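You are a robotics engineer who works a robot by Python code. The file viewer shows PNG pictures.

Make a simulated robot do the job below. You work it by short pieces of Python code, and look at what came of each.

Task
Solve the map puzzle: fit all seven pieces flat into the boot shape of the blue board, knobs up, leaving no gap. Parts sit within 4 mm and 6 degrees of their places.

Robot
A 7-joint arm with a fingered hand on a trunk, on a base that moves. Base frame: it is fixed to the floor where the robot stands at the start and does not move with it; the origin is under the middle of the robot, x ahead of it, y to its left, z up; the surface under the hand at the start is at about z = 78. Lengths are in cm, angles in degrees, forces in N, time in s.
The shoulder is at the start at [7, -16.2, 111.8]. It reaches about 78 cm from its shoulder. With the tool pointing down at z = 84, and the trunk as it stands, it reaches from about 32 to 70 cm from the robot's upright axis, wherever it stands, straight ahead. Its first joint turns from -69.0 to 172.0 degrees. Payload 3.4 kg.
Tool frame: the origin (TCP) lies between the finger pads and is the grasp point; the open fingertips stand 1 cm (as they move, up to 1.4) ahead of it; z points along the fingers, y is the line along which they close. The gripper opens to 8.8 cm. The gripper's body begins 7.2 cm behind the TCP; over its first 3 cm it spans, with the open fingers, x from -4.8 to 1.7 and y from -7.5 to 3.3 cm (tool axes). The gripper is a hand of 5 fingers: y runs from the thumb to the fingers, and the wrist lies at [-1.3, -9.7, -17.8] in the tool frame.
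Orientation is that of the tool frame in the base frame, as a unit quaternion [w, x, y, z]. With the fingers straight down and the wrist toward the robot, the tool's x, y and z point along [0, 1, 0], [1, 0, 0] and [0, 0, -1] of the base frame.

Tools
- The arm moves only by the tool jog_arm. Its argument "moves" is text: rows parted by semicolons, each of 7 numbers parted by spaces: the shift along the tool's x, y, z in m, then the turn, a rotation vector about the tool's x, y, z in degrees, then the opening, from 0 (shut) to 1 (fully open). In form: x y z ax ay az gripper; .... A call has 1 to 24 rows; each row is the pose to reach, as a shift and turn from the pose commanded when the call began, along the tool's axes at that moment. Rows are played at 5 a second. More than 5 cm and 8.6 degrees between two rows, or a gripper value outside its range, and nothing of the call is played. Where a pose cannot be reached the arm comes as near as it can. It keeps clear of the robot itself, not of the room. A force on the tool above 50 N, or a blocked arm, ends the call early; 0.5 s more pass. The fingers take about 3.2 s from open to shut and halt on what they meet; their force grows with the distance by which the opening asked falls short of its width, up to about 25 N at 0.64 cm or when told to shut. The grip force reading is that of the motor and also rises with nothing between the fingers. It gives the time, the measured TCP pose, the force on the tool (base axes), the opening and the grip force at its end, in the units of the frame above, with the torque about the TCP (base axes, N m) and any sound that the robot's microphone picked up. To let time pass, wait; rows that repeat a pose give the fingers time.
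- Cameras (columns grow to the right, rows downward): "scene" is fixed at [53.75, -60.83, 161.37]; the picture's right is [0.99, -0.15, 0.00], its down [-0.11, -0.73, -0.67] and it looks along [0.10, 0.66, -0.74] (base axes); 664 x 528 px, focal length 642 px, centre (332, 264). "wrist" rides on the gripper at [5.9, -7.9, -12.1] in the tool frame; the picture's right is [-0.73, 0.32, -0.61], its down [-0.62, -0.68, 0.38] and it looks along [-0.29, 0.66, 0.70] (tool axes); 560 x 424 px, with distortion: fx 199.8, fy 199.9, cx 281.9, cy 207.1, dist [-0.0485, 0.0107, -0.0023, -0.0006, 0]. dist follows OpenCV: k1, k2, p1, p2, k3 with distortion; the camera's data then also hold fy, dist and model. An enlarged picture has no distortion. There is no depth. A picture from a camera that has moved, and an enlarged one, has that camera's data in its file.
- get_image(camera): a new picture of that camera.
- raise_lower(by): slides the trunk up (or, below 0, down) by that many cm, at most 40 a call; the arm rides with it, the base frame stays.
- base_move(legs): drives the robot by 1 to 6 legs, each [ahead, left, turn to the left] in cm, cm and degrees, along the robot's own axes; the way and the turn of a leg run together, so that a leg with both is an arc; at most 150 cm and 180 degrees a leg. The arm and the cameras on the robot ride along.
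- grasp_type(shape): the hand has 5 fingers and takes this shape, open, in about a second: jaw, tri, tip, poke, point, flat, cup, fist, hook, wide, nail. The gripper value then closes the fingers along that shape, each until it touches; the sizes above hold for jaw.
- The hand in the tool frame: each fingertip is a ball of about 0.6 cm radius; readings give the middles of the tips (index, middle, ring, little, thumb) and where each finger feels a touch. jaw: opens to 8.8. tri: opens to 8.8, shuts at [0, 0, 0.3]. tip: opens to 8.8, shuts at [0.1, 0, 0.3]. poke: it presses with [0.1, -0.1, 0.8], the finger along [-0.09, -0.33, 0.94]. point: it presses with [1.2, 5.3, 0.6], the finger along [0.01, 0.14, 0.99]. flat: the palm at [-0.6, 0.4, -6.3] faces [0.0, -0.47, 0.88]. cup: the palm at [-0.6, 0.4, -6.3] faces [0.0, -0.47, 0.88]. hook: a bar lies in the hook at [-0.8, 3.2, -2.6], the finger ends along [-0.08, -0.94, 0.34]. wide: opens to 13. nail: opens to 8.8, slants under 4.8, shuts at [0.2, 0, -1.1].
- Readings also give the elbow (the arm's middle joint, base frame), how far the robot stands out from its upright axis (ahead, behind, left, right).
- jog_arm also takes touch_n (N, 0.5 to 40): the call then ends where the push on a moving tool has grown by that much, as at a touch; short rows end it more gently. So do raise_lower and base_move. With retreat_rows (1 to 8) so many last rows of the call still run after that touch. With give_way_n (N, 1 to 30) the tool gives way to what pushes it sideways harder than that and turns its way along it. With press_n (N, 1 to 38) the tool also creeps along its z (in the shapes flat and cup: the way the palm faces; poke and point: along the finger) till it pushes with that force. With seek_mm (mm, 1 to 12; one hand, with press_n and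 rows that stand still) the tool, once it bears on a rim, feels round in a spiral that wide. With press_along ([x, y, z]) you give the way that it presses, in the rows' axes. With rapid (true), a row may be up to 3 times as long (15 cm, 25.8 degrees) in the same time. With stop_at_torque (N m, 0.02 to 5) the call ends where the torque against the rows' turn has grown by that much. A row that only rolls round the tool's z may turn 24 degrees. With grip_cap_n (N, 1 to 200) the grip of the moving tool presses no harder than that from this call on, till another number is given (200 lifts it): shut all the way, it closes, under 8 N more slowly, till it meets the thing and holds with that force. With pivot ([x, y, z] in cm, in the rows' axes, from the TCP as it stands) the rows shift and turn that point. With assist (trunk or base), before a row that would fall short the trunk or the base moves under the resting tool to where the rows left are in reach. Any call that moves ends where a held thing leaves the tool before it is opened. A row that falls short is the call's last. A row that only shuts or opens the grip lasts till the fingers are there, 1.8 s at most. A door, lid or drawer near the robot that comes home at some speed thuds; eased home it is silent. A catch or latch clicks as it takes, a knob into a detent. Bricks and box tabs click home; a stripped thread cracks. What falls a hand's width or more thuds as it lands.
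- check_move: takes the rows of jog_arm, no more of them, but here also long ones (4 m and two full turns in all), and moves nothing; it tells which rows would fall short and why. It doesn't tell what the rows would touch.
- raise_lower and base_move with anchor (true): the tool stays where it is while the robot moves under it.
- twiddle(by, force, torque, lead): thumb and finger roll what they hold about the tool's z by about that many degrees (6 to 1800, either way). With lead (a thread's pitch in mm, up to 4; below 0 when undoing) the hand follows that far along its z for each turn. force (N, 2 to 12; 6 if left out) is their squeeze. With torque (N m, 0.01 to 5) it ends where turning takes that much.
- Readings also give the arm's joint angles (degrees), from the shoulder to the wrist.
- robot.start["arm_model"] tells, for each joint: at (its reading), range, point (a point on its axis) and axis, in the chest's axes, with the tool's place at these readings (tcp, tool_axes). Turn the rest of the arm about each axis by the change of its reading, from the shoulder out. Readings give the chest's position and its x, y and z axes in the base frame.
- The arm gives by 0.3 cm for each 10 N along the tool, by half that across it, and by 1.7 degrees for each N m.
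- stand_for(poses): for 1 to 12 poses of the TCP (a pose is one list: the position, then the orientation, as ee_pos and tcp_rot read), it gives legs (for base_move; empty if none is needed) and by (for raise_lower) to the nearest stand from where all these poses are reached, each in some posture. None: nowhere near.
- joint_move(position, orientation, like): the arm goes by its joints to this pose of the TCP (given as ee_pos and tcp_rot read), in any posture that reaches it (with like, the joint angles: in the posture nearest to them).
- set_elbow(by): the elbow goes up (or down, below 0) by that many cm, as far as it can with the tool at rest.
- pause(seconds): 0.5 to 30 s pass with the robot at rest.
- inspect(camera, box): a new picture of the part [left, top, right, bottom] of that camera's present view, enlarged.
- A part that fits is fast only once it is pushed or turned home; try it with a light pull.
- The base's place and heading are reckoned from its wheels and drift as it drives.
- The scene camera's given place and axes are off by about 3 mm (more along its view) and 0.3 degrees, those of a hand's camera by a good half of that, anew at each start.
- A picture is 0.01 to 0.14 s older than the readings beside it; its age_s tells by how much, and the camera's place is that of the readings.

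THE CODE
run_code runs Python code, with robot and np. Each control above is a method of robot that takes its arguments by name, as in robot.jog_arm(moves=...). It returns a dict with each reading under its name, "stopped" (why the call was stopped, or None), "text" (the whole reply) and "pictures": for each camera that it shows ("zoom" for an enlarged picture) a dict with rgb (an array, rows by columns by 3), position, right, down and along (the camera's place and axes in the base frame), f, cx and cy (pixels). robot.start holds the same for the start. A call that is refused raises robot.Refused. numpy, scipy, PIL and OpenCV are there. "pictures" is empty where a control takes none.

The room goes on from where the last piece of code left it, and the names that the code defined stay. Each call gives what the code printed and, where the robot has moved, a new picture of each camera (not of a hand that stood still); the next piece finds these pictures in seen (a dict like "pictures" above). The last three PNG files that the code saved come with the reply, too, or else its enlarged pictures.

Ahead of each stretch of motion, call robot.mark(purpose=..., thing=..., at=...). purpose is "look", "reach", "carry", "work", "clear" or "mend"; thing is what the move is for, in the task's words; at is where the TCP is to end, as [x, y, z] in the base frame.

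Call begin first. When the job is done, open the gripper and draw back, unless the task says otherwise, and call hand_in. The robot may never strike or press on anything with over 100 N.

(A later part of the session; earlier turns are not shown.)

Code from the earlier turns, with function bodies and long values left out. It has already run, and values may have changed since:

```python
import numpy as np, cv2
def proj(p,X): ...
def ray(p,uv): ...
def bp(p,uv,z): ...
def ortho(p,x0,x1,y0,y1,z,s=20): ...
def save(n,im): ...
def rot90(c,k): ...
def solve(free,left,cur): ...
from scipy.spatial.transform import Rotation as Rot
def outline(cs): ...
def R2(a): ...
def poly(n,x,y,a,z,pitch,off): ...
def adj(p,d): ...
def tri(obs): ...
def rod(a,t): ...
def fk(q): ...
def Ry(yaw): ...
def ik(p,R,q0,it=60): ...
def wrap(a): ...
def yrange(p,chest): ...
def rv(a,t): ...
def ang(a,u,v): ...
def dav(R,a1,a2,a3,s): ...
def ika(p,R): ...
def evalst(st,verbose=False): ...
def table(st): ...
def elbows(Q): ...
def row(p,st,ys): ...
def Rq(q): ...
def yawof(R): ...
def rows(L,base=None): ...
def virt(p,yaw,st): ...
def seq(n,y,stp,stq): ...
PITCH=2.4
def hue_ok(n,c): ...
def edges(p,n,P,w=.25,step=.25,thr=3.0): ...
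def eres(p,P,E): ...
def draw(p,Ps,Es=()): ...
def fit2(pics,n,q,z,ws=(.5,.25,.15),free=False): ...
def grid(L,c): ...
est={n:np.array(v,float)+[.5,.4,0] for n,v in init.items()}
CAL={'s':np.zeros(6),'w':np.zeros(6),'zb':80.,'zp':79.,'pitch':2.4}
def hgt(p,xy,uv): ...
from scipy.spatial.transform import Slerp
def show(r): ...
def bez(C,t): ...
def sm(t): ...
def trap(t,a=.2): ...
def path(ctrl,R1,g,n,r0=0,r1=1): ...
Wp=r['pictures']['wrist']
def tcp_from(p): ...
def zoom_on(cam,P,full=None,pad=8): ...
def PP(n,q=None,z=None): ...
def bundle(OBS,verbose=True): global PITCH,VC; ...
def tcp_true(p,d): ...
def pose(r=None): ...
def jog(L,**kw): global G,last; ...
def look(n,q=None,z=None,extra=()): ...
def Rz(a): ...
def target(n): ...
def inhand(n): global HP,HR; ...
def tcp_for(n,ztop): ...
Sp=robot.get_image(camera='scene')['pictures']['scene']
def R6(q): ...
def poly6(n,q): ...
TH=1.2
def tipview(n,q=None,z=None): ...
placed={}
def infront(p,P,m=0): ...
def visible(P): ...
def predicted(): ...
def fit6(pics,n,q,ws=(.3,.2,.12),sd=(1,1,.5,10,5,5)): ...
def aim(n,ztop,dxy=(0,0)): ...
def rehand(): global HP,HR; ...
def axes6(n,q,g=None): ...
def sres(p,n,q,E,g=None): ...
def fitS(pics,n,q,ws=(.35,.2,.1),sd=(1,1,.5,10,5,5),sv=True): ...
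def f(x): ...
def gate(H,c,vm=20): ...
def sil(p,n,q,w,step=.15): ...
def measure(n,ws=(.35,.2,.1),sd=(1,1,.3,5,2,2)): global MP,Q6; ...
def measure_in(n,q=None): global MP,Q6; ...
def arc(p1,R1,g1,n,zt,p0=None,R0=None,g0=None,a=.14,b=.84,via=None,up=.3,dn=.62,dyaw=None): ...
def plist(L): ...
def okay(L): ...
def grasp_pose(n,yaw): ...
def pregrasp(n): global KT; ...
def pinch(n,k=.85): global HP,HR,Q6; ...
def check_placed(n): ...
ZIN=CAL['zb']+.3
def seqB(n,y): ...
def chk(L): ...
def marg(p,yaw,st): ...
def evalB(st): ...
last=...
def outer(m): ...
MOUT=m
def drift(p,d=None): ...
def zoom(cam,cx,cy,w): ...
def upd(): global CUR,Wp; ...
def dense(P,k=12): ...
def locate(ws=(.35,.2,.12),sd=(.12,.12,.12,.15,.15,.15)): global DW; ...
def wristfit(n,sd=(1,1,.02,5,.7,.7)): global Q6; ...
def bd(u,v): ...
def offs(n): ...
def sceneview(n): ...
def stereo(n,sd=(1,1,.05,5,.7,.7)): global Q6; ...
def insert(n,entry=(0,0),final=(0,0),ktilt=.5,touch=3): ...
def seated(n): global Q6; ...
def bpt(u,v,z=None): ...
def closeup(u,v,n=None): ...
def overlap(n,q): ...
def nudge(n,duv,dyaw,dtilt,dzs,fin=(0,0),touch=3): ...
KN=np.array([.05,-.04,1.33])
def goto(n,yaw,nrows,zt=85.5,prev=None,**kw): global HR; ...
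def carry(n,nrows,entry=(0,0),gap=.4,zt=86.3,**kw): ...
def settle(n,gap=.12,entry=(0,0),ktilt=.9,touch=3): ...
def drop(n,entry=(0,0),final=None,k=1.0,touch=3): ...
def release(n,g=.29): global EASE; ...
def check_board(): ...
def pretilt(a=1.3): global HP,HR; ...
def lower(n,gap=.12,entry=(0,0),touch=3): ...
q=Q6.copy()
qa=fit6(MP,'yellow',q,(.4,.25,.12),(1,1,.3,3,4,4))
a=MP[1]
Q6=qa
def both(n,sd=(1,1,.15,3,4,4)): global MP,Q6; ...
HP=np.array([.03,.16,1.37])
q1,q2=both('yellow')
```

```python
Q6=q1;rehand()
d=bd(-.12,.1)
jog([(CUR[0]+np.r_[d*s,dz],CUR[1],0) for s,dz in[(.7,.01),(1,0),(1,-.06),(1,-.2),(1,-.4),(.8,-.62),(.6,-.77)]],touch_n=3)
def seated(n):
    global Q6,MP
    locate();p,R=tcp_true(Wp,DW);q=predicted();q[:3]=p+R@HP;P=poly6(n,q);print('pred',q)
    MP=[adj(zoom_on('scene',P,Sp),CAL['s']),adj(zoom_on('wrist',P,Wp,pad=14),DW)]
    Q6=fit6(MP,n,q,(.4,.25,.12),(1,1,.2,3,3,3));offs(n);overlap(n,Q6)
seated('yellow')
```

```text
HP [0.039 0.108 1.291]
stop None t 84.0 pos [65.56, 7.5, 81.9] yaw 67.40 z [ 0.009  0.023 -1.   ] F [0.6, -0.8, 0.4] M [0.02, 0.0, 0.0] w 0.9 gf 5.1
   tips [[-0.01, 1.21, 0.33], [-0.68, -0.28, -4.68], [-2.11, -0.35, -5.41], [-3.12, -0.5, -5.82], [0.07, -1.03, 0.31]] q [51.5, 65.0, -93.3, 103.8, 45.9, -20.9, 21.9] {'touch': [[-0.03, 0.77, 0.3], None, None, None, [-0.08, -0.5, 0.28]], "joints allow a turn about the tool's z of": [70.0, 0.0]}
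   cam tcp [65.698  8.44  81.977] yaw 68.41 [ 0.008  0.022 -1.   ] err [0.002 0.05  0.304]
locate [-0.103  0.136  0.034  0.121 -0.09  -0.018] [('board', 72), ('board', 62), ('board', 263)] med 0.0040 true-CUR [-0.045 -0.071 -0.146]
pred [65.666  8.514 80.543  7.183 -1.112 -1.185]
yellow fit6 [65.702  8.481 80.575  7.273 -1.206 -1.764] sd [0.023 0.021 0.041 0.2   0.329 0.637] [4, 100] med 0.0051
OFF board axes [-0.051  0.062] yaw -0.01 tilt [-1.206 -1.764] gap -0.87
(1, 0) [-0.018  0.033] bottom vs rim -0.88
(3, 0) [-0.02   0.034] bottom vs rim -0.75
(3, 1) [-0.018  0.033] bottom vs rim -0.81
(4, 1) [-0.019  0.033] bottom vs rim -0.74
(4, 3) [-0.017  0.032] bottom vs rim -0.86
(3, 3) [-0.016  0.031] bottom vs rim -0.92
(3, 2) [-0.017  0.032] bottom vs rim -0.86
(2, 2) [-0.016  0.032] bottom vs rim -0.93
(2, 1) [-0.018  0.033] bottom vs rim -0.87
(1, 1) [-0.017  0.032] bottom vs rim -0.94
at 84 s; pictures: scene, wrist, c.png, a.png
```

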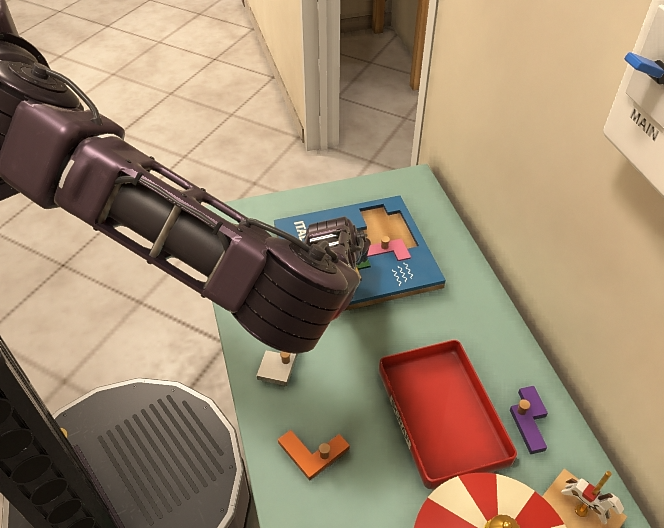

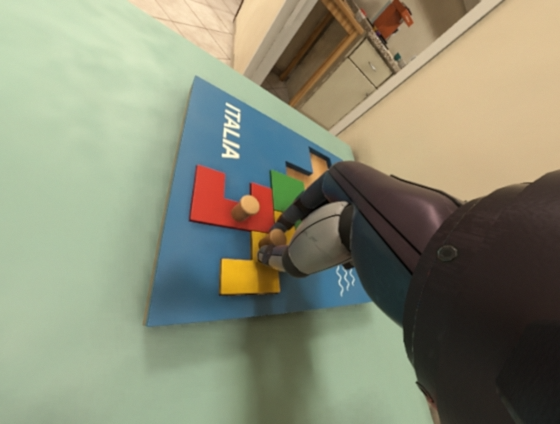

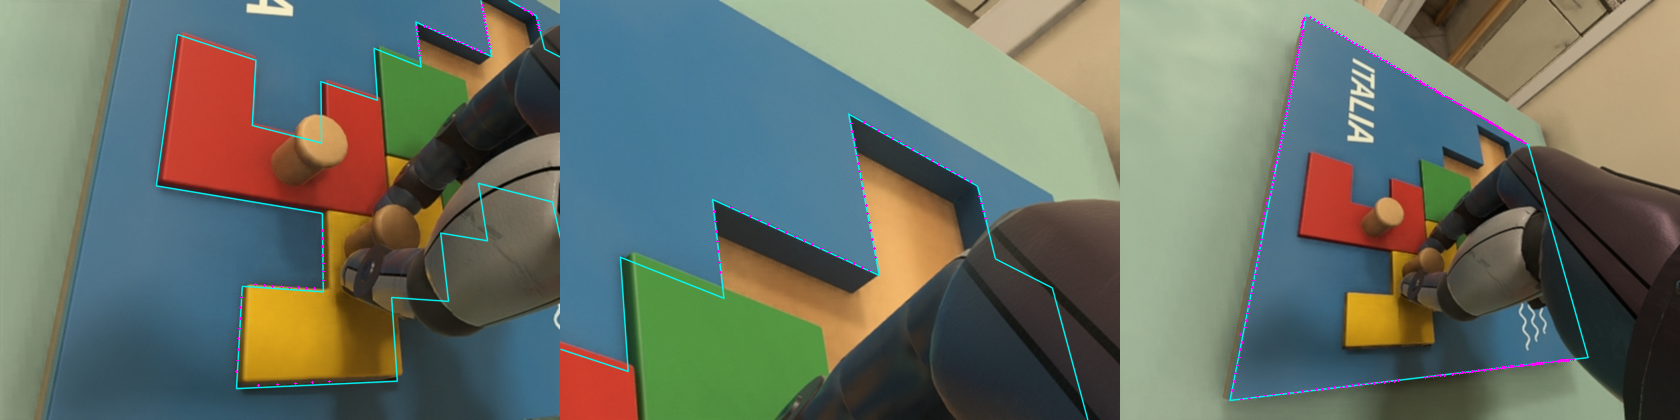

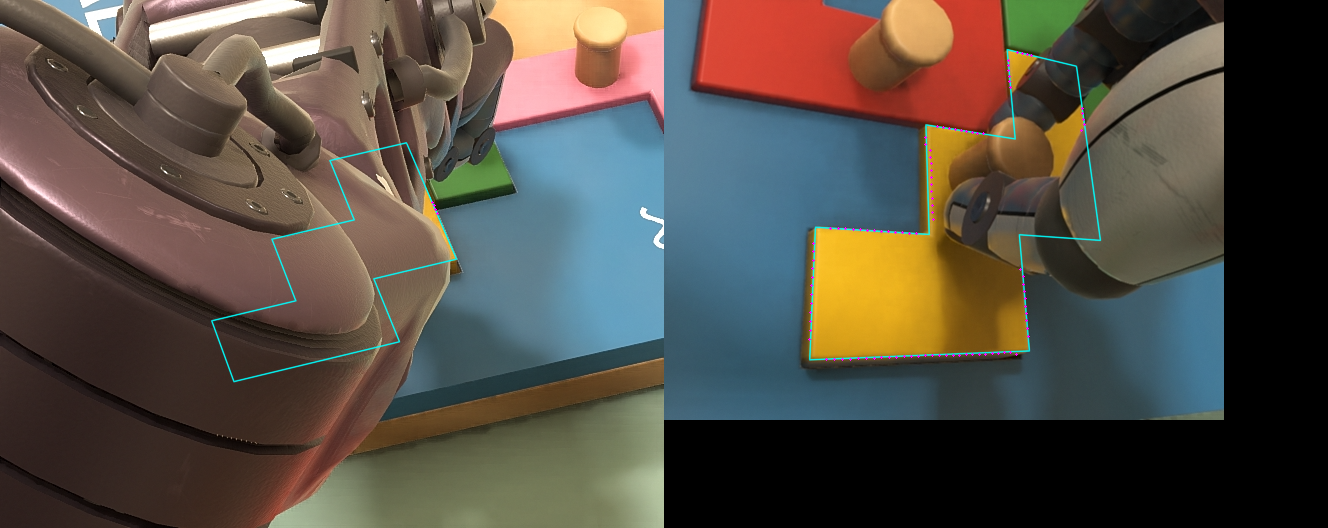

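```python
goto('purple',2,20,zt=86,prev='yellow',a=.15,b=.8,up=.25,dn=.68)
print(last['elbow'])
check_board()
save('b.png',grid([check_placed(n) for n in['red','green','yellow','pink']],2))
```

```text
every row is in reach
stop None t 85.5 pos [65.55, 7.53, 81.85] yaw 67.40 z [ 0.008  0.021 -1.   ] F [0.2, 0.0, -1.0] M [0.0, 0.02, 0.0] w 2.49 gf 0.1
   tips [[0.11, 1.96, 0.29], [-0.66, -0.31, -3.93], [-2.09, -0.73, -4.7], [-3.05, -0.74, -5.37], [-0.06, -1.97, 0.3]] q [51.4, 64.9, -93.3, 103.7, 45.8, -20.9, 21.9] {'mean force': [0.32, 0.07, 0.09], "joints allow a turn about the tool's z of": [70.0, 0.0]}
   cam tcp [65.677  8.476 81.935] yaw 68.40 [ 0.008  0.022 -1.   ] err [-0.021  0.036 -0.042]
stop None t 90.2 pos [87.05, -20.39, 80.41] yaw 1.30 z [ 0.006 -0.003 -1.   ] F [-0.5, 1.1, -0.2] M [-0.02, 0.01, -0.02] w 2.49 gf 0.0
   tips [[0.11, 1.96, 0.29], [-0.66, -0.31, -3.93], [-2.15, -0.56, -4.73], [-3.0, -0.61, -5.16], [-0.06, -1.97, 0.3]] q [49.0, 61.7, -85.9, 43.3, 91.2, -17.2, 13.9] {"joints allow a turn about the tool's z of": [0.0, 0.0]}
   cam tcp [ 87.689 -19.224  80.482] yaw 2.07 [ 0.005 -0.    -1.   ] err [-0.054 -0.077  0.01 ]
Traceback (most recent call last):
  File "code52", line 2, in <module>
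    goto('purple',2,20,zt=86,prev='yellow',a=.15,b=.8,up=.25,dn=.68)
    ~~~~^^^^^^^^^^^^^^^^^^^^^^^^^^^^^^^^^^^^^^^^^^^^^^^^^^^^^^^^^^^^
  File "code41", line 11, in goto
    resting.discard(n);locate();HR=pregrasp(n);return not last['stopped']
                       ~~~~~~^^
  File "code36", line 21, in locate
    O=outer(MOUT);Od=dense(O);items.append(('board',O,zoom_on('wrist',Od[visible(Od)],Wp),.5))
                                                      ~~~~~~~^^^^^^^^^^^^^^^^^^^^^^^^^^^^
  File "code14", line 10, in zoom_on
    uv=proj(adj(full,CAL[cam[0]]),P);uv=np.clip(uv,0,[Ww,Hh]);lo,hi=uv.min(0)-pad,uv.max(0)+pad
                                                                    ~~~~~~^^^
ValueError: zero-size array to reduction operation minimum which has no identity
at 90 s; pictures: scene, wrist
```

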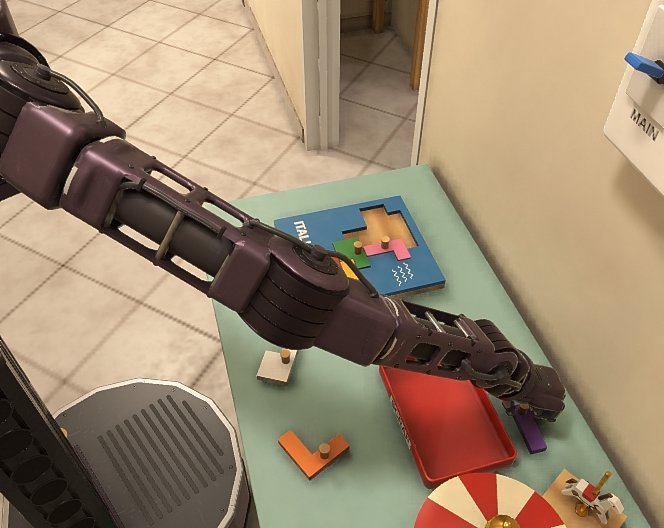

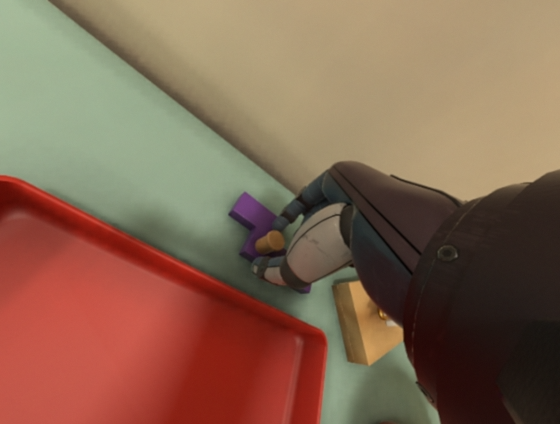

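```python
_locate=locate
def locate(**kw):
    global DW
    if visible(dense(outer(MOUT))).sum()<3: DW=CAL['w'].copy();print('no board in view');return
    _locate(**kw)
def pregrasp(n):
    global KT
    q=np.r_[est[n][:2],CAL['zp'],est[n][2],0,0];P=poly6(n,q)
    b=adj(zoom_on('wrist',np.vstack([P,P-[0,0,1.2]]),Wp,pad=10),DW)
    q2=fitS([b],n,q,sd=(1,1,.06 if np.allclose(DW,CAL['w']) else .01,5,.05,.05));p,R=tcp_true(Wp,DW);KT=R.T@(q2[:3]-p);print('moved',q2-q,'knob in tool',KT)
    return R.T@R6(q2)
locate();HR=pregrasp('purple');check_board()
save('b.png',grid([check_placed(n) for n in['green','pink']],2))
```

```text
no board in view
purple fitS [ 87.63  -19.076  79.116   3.967  -0.01    0.006] sd [0.018 0.01  0.022 0.203 0.049 0.05 ] [66] med 0.0040
moved [-0.071  0.023 -0.025 -0.299 -0.01   0.006] knob in tool [ 0.151 -0.061  1.365]
board moved [ 0.006 -0.005  0.015] [85, 125, 3, 94]
green placed off (board axes) [-0.018  0.027] yaw 0.21 62 0.0060
pink placed off (board axes) [ 0.031 -0.054] yaw 0.03 76 0.0029
at 90 s; pictures: a.png, b.png
```

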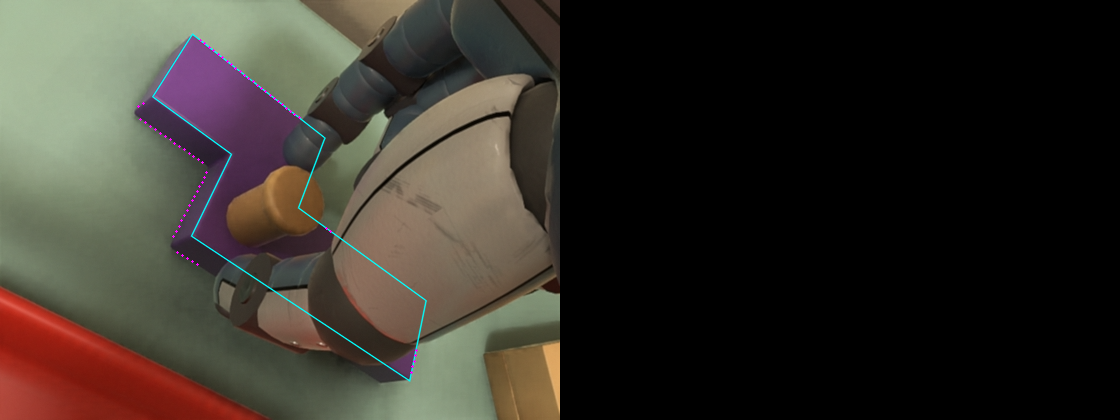

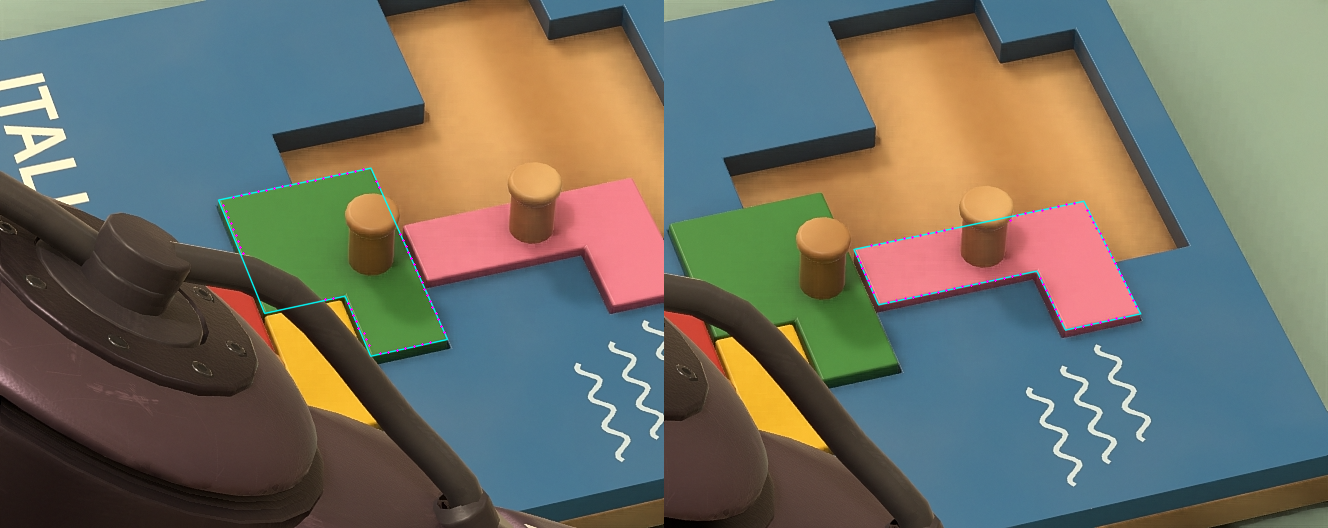

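```python
def clearance(n,L):
    worst=9;K=[target(m)[:2] for m in placed];prev=(CUR[0],CUR[1])
    for p,R,g in L:
        for s in(.5,1):
            pp=prev[0]*(1-s)+p*s;RR=Slerp([0,1],Rot.from_matrix([prev[1],R]))(s).as_matrix()
            P=poly(n,0,0,0,-TH,PITCH,0)@(RR@HR).T+pp+RR@HP
            for k in K:
                d=-cv2.pointPolygonTest(P[:,:2].astype(np.float32),(float(k[0]),float(k[1])),True)-.8
                worst=min(worst,max(d,P[:,2].min()-(ZIN+2)))
        prev=(p,R)
    return worst
def carry(n,nrows,entry=(0,0),gap=.4,zt=86.3,**kw):
    p,R=tcp_for(n,CAL['zb']+TH+gap);p[:2]+=bd(*entry)
    p=p-.7*(tcp_true(Wp,DW)[0]-CUR[0])
    L=arc(p,R,0,nrows,zt,**{'a':.14,'b':.78,'up':.3,'dn':.62,**kw});c=clearance(n,L);print('clear of knobs by %.2f'%c)
    if c<.3 or not okay(L): plist(L);return False
    robot.mark(purpose='carry',thing=n+' piece',at=tcp_for(n,ZIN)[0].tolist())
    jog(L);return not last['stopped']
pinch('purple',k=.7)
if abs(KT[0]-KN[0])<.15:
    pretilt(1.0)
    if carry('purple',24,entry=(.15,.03),gap=.6,zt=86.5,a=.12,b=.82,up=.24,dn=.72):
        locate();stereo('purple',(1,1,.03,5,1.5,1.5));overlap('purple',Q6)
```

```text
stop None t 92.1 pos [87.15, -20.29, 80.65] yaw 1.30 z [ 0.006  0.    -1.   ] F [-0.2, 0.0, 0.2] M [-0.02, 0.0, -0.01] w 0.79 gf 2.5
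   tips [[0.01, 1.18, 0.28], [-0.73, -0.39, -4.62], [-2.01, -0.54, -5.12], [-2.94, -0.62, -5.6], [0.0, -0.99, 0.26]] q [49.1, 61.7, -86.2, 43.5, 90.6, -17.2, 14.7] {'mean force': [0.2, -0.23, 0.27], 'touch': [[0.09, 0.8, 0.28], None, None, None, [0.15, -0.52, 0.27]], "joints allow a turn about the tool's z of": [0.0, 0.0]}
   cam tcp [ 87.67  -19.065  80.457] yaw 2.04 [ 0.004  0.001 -1.   ] err [-0.002  0.088 -0.008]
no board in view
purple fitS [ 87.797 -18.998  79.095   3.834  -0.013   0.009] sd [0.012 0.01  0.018 0.158 0.049 0.05 ] [83] med 0.0044
moved [ 0.096  0.1   -0.047 -0.432 -0.013  0.009] knob in tool [0.062 0.124 1.362]
clear of knobs by 0.43
every row is in reach
stop None t 97.8 pos [72.24, 15.3, 83.29] yaw 94.24 z [-0.005  0.016 -1.   ] F [0.3, -1.1, 0.1] M [0.02, 0.0, 0.03] w 0.72 gf 3.2
   tips [[0.01, 1.18, 0.28], [-0.72, -0.32, -4.46], [-2.07, -0.52, -5.18], [-3.1, -0.58, -5.62], [0.0, -0.99, 0.26]] q [57.1, 45.9, -82.7, 71.6, 107.7, -41.2, -58.8] {'touch': [[0.09, 0.85, 0.27], None, None, None, [-0.05, -0.46, 0.29]], "joints allow a turn about the tool's z of": [10.0, -50.0]}
   cam tcp [72.274 16.37  83.408] yaw 95.11 [-0.008  0.018 -1.   ] err [ 0.065 -0.029  0.002]
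locate [-0.097  0.151 -0.051  0.001 -0.04  -0.159] [('board', 34), ('board', 54), ('board', 139)] med 0.0026 true-CUR [ 0.021 -0.167 -0.086]
pred [72.215 16.326 81.963 96.907 -0.211  0.303]
purple fitS [72.169 16.318 81.977 96.993  1.537  2.068] sd [0.007 0.012 0.02  0.146 0.338 0.161] [23, 72] med 0.0021
OFF board axes [ 0.158 -0.184] yaw -0.29 tilt [1.537 2.068] gap 0.53
(8, 4) [ 0.11  -0.173] bottom vs rim 0.30
(8, 5) [ 0.123 -0.174] bottom vs rim 0.37
(6, 5) [ 0.125 -0.152] bottom vs rim 0.53
(6, 6) [ 0.139 -0.154] bottom vs rim 0.60
(4, 6) [ 0.141 -0.132] bottom vs rim 0.76
(4, 5) [ 0.128 -0.131] bottom vs rim 0.69
(5, 5) [ 0.127 -0.142] bottom vs rim 0.61
(5, 4) [ 0.114 -0.141] bottom vs rim 0.53
at 98 s; pictures: scene, wrist, c.png, a.png
```

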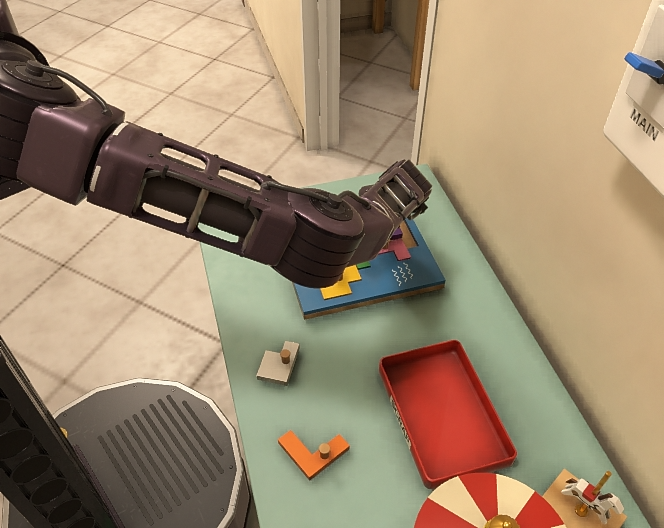

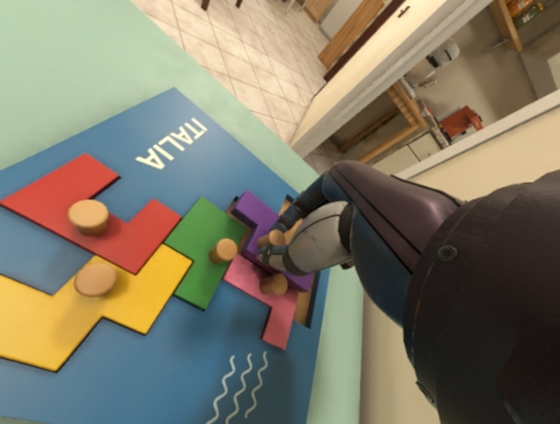

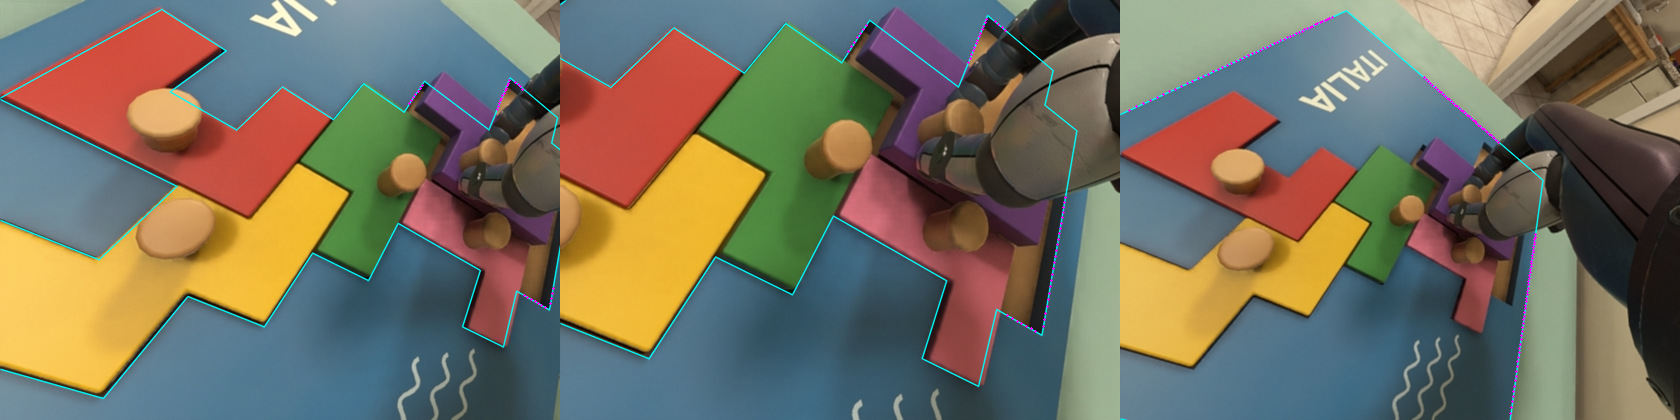

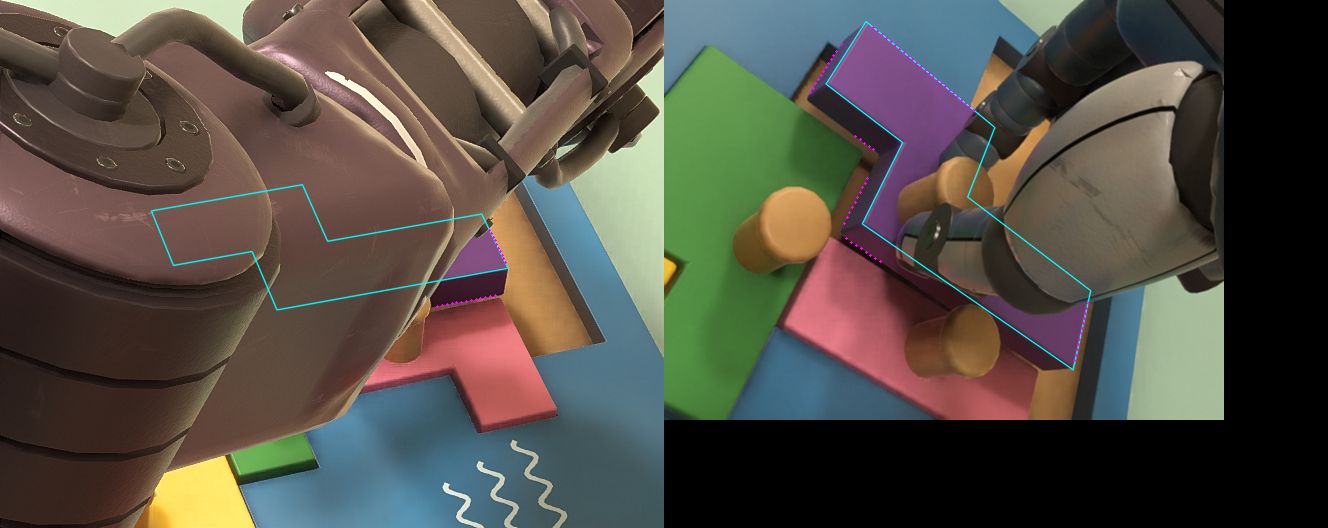

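```python
rehand()
d=bd(0,.16)
jog([(CUR[0]+np.r_[d*s,dz],Rz(.25)@CUR[1],0) for s,dz in[(1,0),(1,-.12),(1,-.32),(1,-.45)]],touch_n=2.5)
locate()
def rigid(n):
    global Q6
    p,R=tcp_true(Wp,DW);q=predicted();q[:3]=p+R@HP;Q6=q;offs(n);overlap(n,q);P=poly6(n,q)
    save('a.png',grid([draw(adj(zoom_on('scene',P,Sp),CAL['s']),[P]),draw(adj(zoom_on('wrist',P,Wp,pad=14),DW),[P])],2))
rigid('purple')
```

```text
HP [0.109 0.103 1.348]
stop None t 99.1 pos [72.2, 15.53, 82.99] yaw 94.70 z [-0.005  0.018 -1.   ] F [-0.2, -0.1, 0.0] M [0.01, -0.02, 0.0] w 0.72 gf 3.2
   tips [[0.01, 1.18, 0.28], [-0.72, -0.32, -4.46], [-2.07, -0.52, -5.18], [-3.1, -0.58, -5.62], [0.0, -0.99, 0.26]] q [56.6, 45.0, -82.3, 70.4, 108.0, -41.5, -60.0] {'touch': [[0.14, 0.8, 0.21], None, None, None, [0.0, -0.5, 0.26]], "joints allow a turn about the tool's z of": [10.0, -50.0]}
   cam tcp [72.243 16.473 82.938] yaw 95.68 [-0.008  0.016 -1.   ] err [-0.011 -0.056 -0.021]
locate [-0.044  0.063 -0.008  0.049 -0.01  -0.031] [('board', 52), ('board', 55), ('board', 139)] med 0.0039 true-CUR [ 0.002 -0.052 -0.043]
OFF board axes [0.133 0.038] yaw 0.27 tilt [1.431 2.058] gap 0.10
(8, 4) [0.096 0.105] bottom vs rim -0.12
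(8, 5) [0.086 0.104] bottom vs rim -0.05
(6, 5) [0.089 0.078] bottom vs rim 0.10
(6, 6) [0.078 0.077] bottom vs rim 0.17
(4, 6) [0.081 0.053] bottom vs rim 0.32
(4, 5) [0.091 0.054] bottom vs rim 0.26
(5, 5) [0.09  0.066] bottom vs rim 0.18
(5, 4) [0.1   0.067] bottom vs rim 0.11
at 99 s; pictures: scene, wrist, c.png, a.png
```

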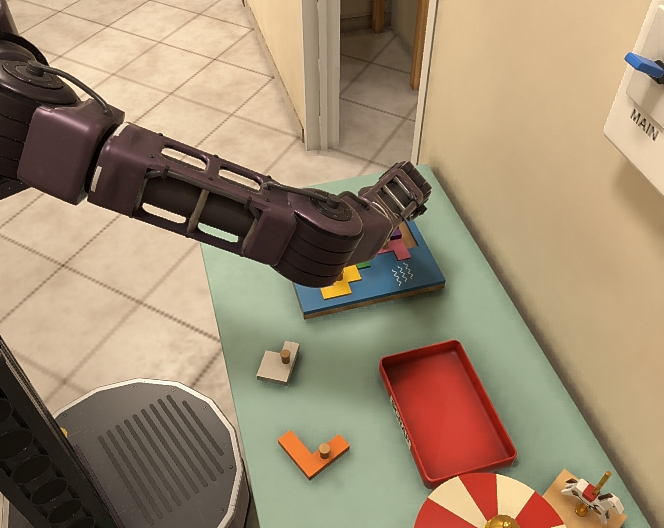

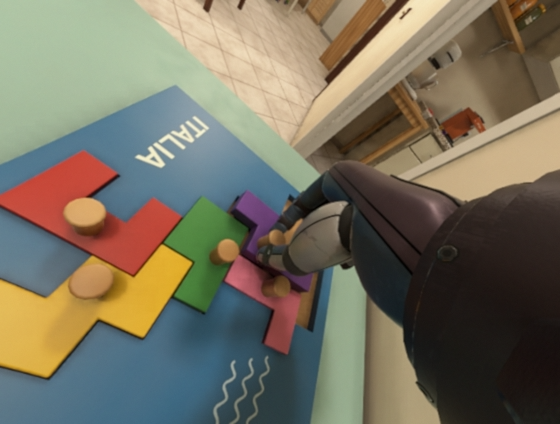

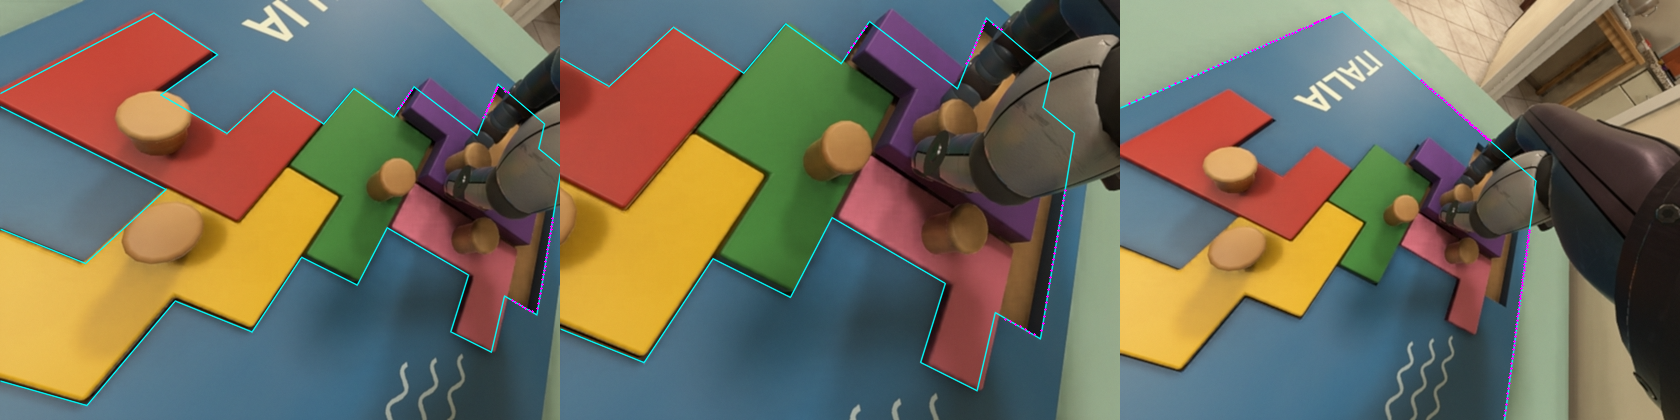

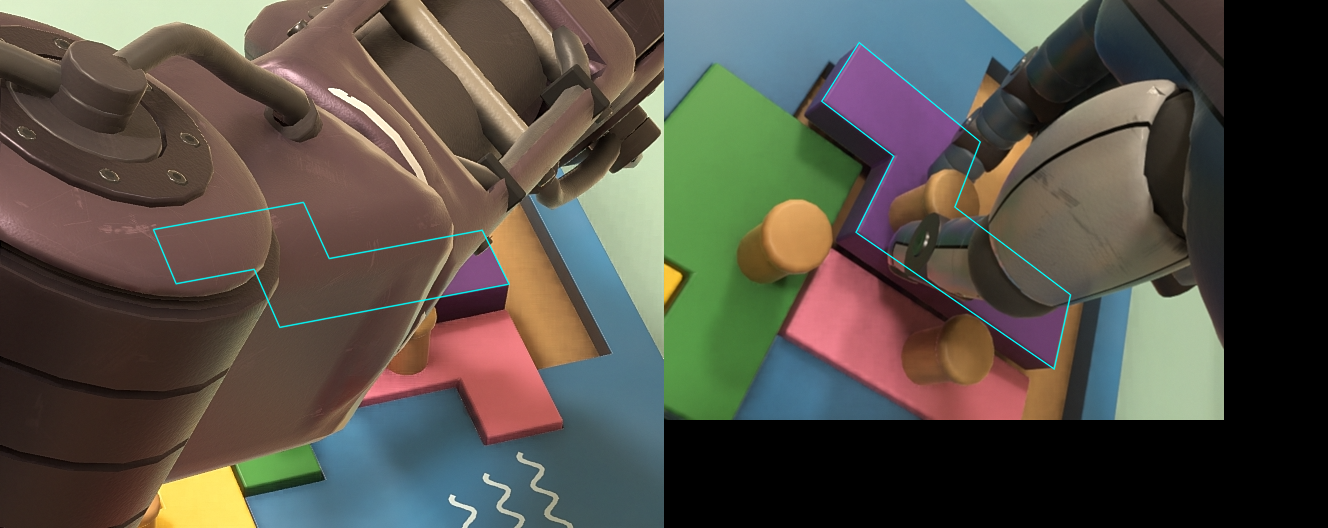

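```python
def glide(seq,touch=3,dyaw=0): jog([(CUR[0]+np.r_[bd(u,v),dz],Rz(dyaw)@CUR[1],0) for u,v,dz in seq],touch_n=touch)
glide([(0,-.05,-.06),(0,-.13,-.09),(0,-.13,-.2),(0,-.13,-.38),(-.02,-.12,-.6),(-.09,-.1,-.8),(-.14,-.08,-.93)])
seated('purple')
```

```text
stop None t 100.7 pos [72.16, 15.39, 82.22] yaw 94.70 z [-0.005  0.018 -1.   ] F [0.5, 0.2, 0.2] M [0.0, -0.02, 0.0] w 0.72 gf 3.4
   tips [[0.01, 1.18, 0.28], [-0.72, -0.32, -4.46], [-2.07, -0.52, -5.18], [-3.1, -0.58, -5.62], [0.0, -0.99, 0.26]] q [55.5, 44.3, -81.8, 68.9, 108.5, -41.3, -61.6] {'touch': [[0.16, 0.77, 0.32], None, None, None, [0.15, -0.49, 0.33]], "joints allow a turn about the tool's z of": [10.0, -50.0]}
   cam tcp [72.309 16.39  82.046] yaw 95.65 [-0.009  0.017 -1.   ] err [0.195 0.014 0.038]
locate [-0.073 -0.001 -0.081  0.035 -0.023 -0.107] [('board', 56), ('board', 55), ('board', 138)] med 0.0020 true-CUR [-0.075 -0.077  0.013]
pred [72.104 16.425 80.713 97.533  1.469  2.147]
purple fit6 [72.142 16.498 80.659 97.594  1.339  1.37 ] sd [0.016 0.05  0.066 0.457 0.537 0.564] [24, 89] med 0.0015
OFF board axes [ 0.154 -0.001] yaw 0.31 tilt [1.339 1.37 ] gap -0.79
(8, 4) [0.134 0.064] bottom vs rim -0.94
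(8, 5) [0.122 0.063] bottom vs rim -0.88
(6, 5) [0.123 0.036] bottom vs rim -0.78
(6, 6) [0.111 0.035] bottom vs rim -0.72
(4, 6) [0.112 0.009] bottom vs rim -0.62
(4, 5) [0.124 0.009] bottom vs rim -0.68
(5, 5) [0.123 0.023] bottom vs rim -0.73
(5, 4) [0.136 0.024] bottom vs rim -0.79
at 101 s; pictures: scene, wrist, c.png, a.png
```

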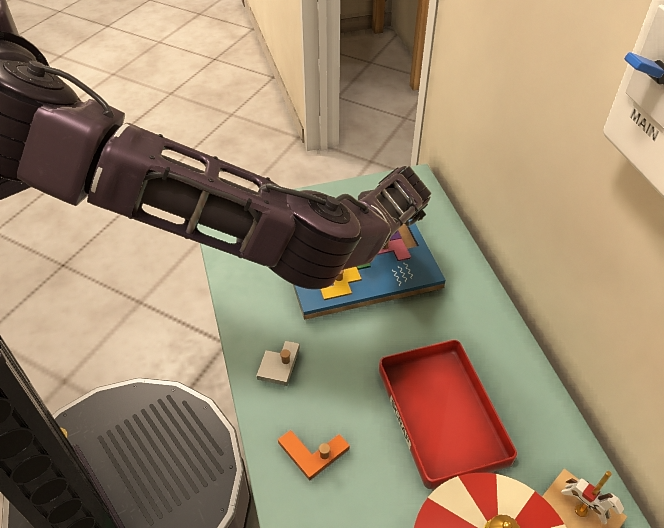

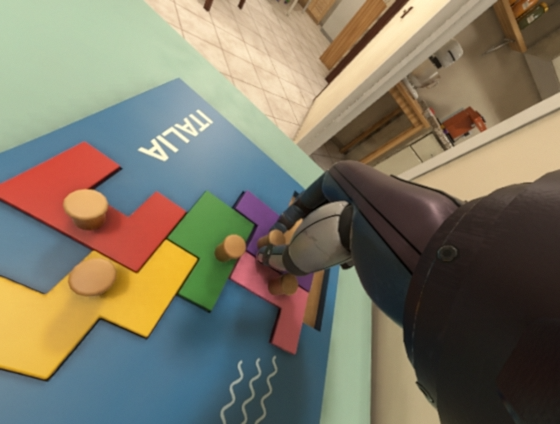

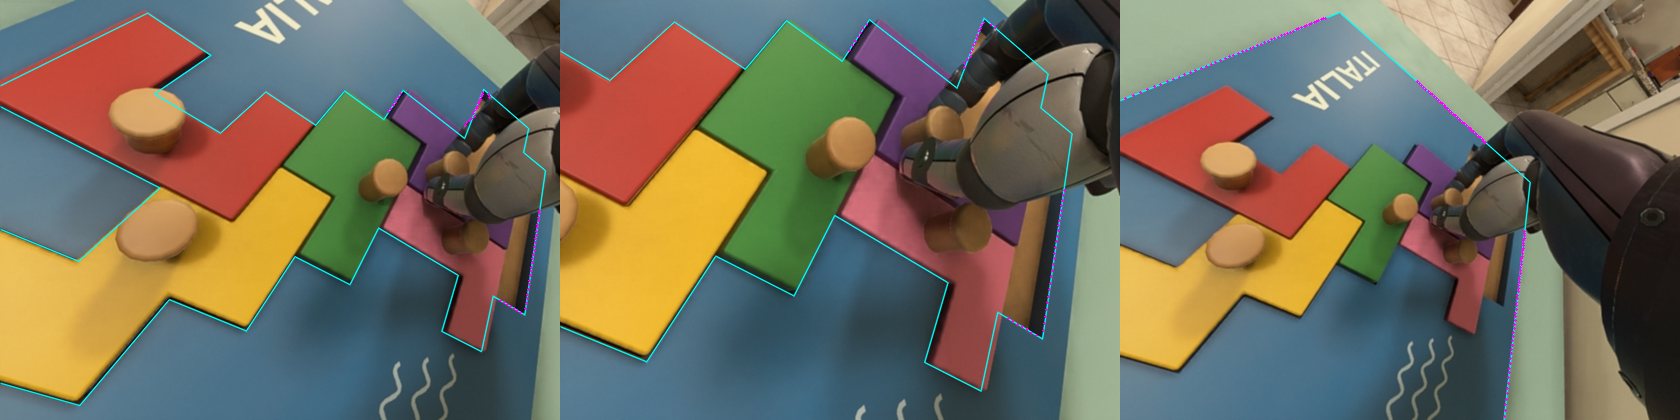

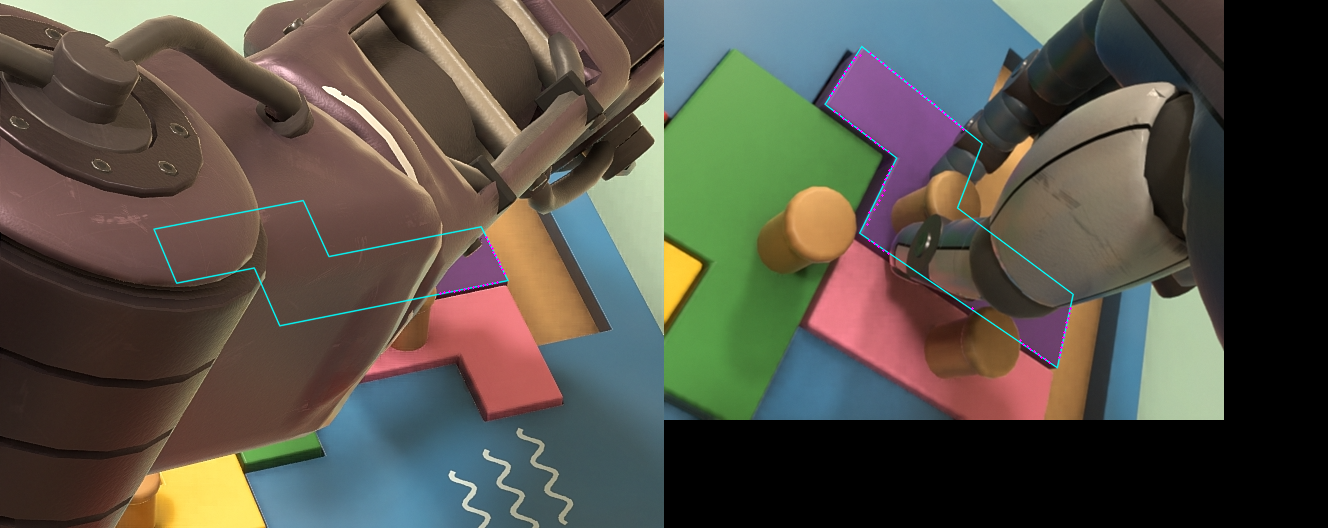

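```python
rehand();glide([(-.1,-.03,0),(-.19,-.05,0),(-.22,-.06,-.03)],touch=2.5)
seated('purple')
B=(18,6,30,124.4)
for y in(-48,-52):
  for via in(None,[76,-8]):
    g,R=grasp_pose('orange',y);okay(arc(g,R,.31,24,86,g0=.29,a=.08,b=.92,via=via,up=.2,dn=.8))
```

```text
HP [0.064 0.17  1.403]
stop None t 101.5 pos [72.04, 15.44, 81.98] yaw 94.70 z [-0.005  0.018 -1.   ] F [-0.2, -0.1, 0.0] M [0.02, 0.0, -0.01] w 0.72 gf 3.7
   tips [[0.01, 1.18, 0.28], [-0.72, -0.32, -4.46], [-2.07, -0.52, -5.18], [-3.1, -0.58, -5.62], [0.0, -0.99, 0.26]] q [55.4, 44.5, -81.9, 69.4, 108.2, -40.9, -61.2] {'touch': [[0.15, 0.82, 0.36], None, None, None, [0.06, -0.45, 0.25]], "joints allow a turn about the tool's z of": [10.0, -50.0]}
   cam tcp [72.068 16.419 82.011] yaw 95.69 [-0.009  0.018 -1.   ] err [-0.03   0.116 -0.004]
locate [-0.007  0.071 -0.035 -0.012 -0.167 -0.009] [('board', 53), ('board', 52), ('board', 139)] med 0.0038 true-CUR [ 0.007 -0.091 -0.035]
pred [71.98  16.513 80.577 97.631  1.429  1.347]
purple fit6 [71.969 16.482 80.624 97.53   1.226  0.786] sd [0.017 0.046 0.06  0.392 0.512 0.457] [22, 89] med 0.0018
OFF board axes [-0.019  0.004] yaw 0.25 tilt [1.226 0.786] gap -0.82
(8, 4) [-0.028  0.058] bottom vs rim -0.91
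(8, 5) [-0.038  0.058] bottom vs rim -0.86
(6, 5) [-0.037  0.036] bottom vs rim -0.81
(6, 6) [-0.047  0.036] bottom vs rim -0.75
(4, 6) [-0.047  0.015] bottom vs rim -0.70
(4, 5) [-0.037  0.016] bottom vs rim -0.76
(5, 5) [-0.038  0.026] bottom vs rim -0.78
(5, 4) [-0.028  0.027] bottom vs rim -0.84
every row is in reach
every row is in reach
every row is in reach
every row is in reach
at 102 s; pictures: scene, wrist, c.png, a.png
```

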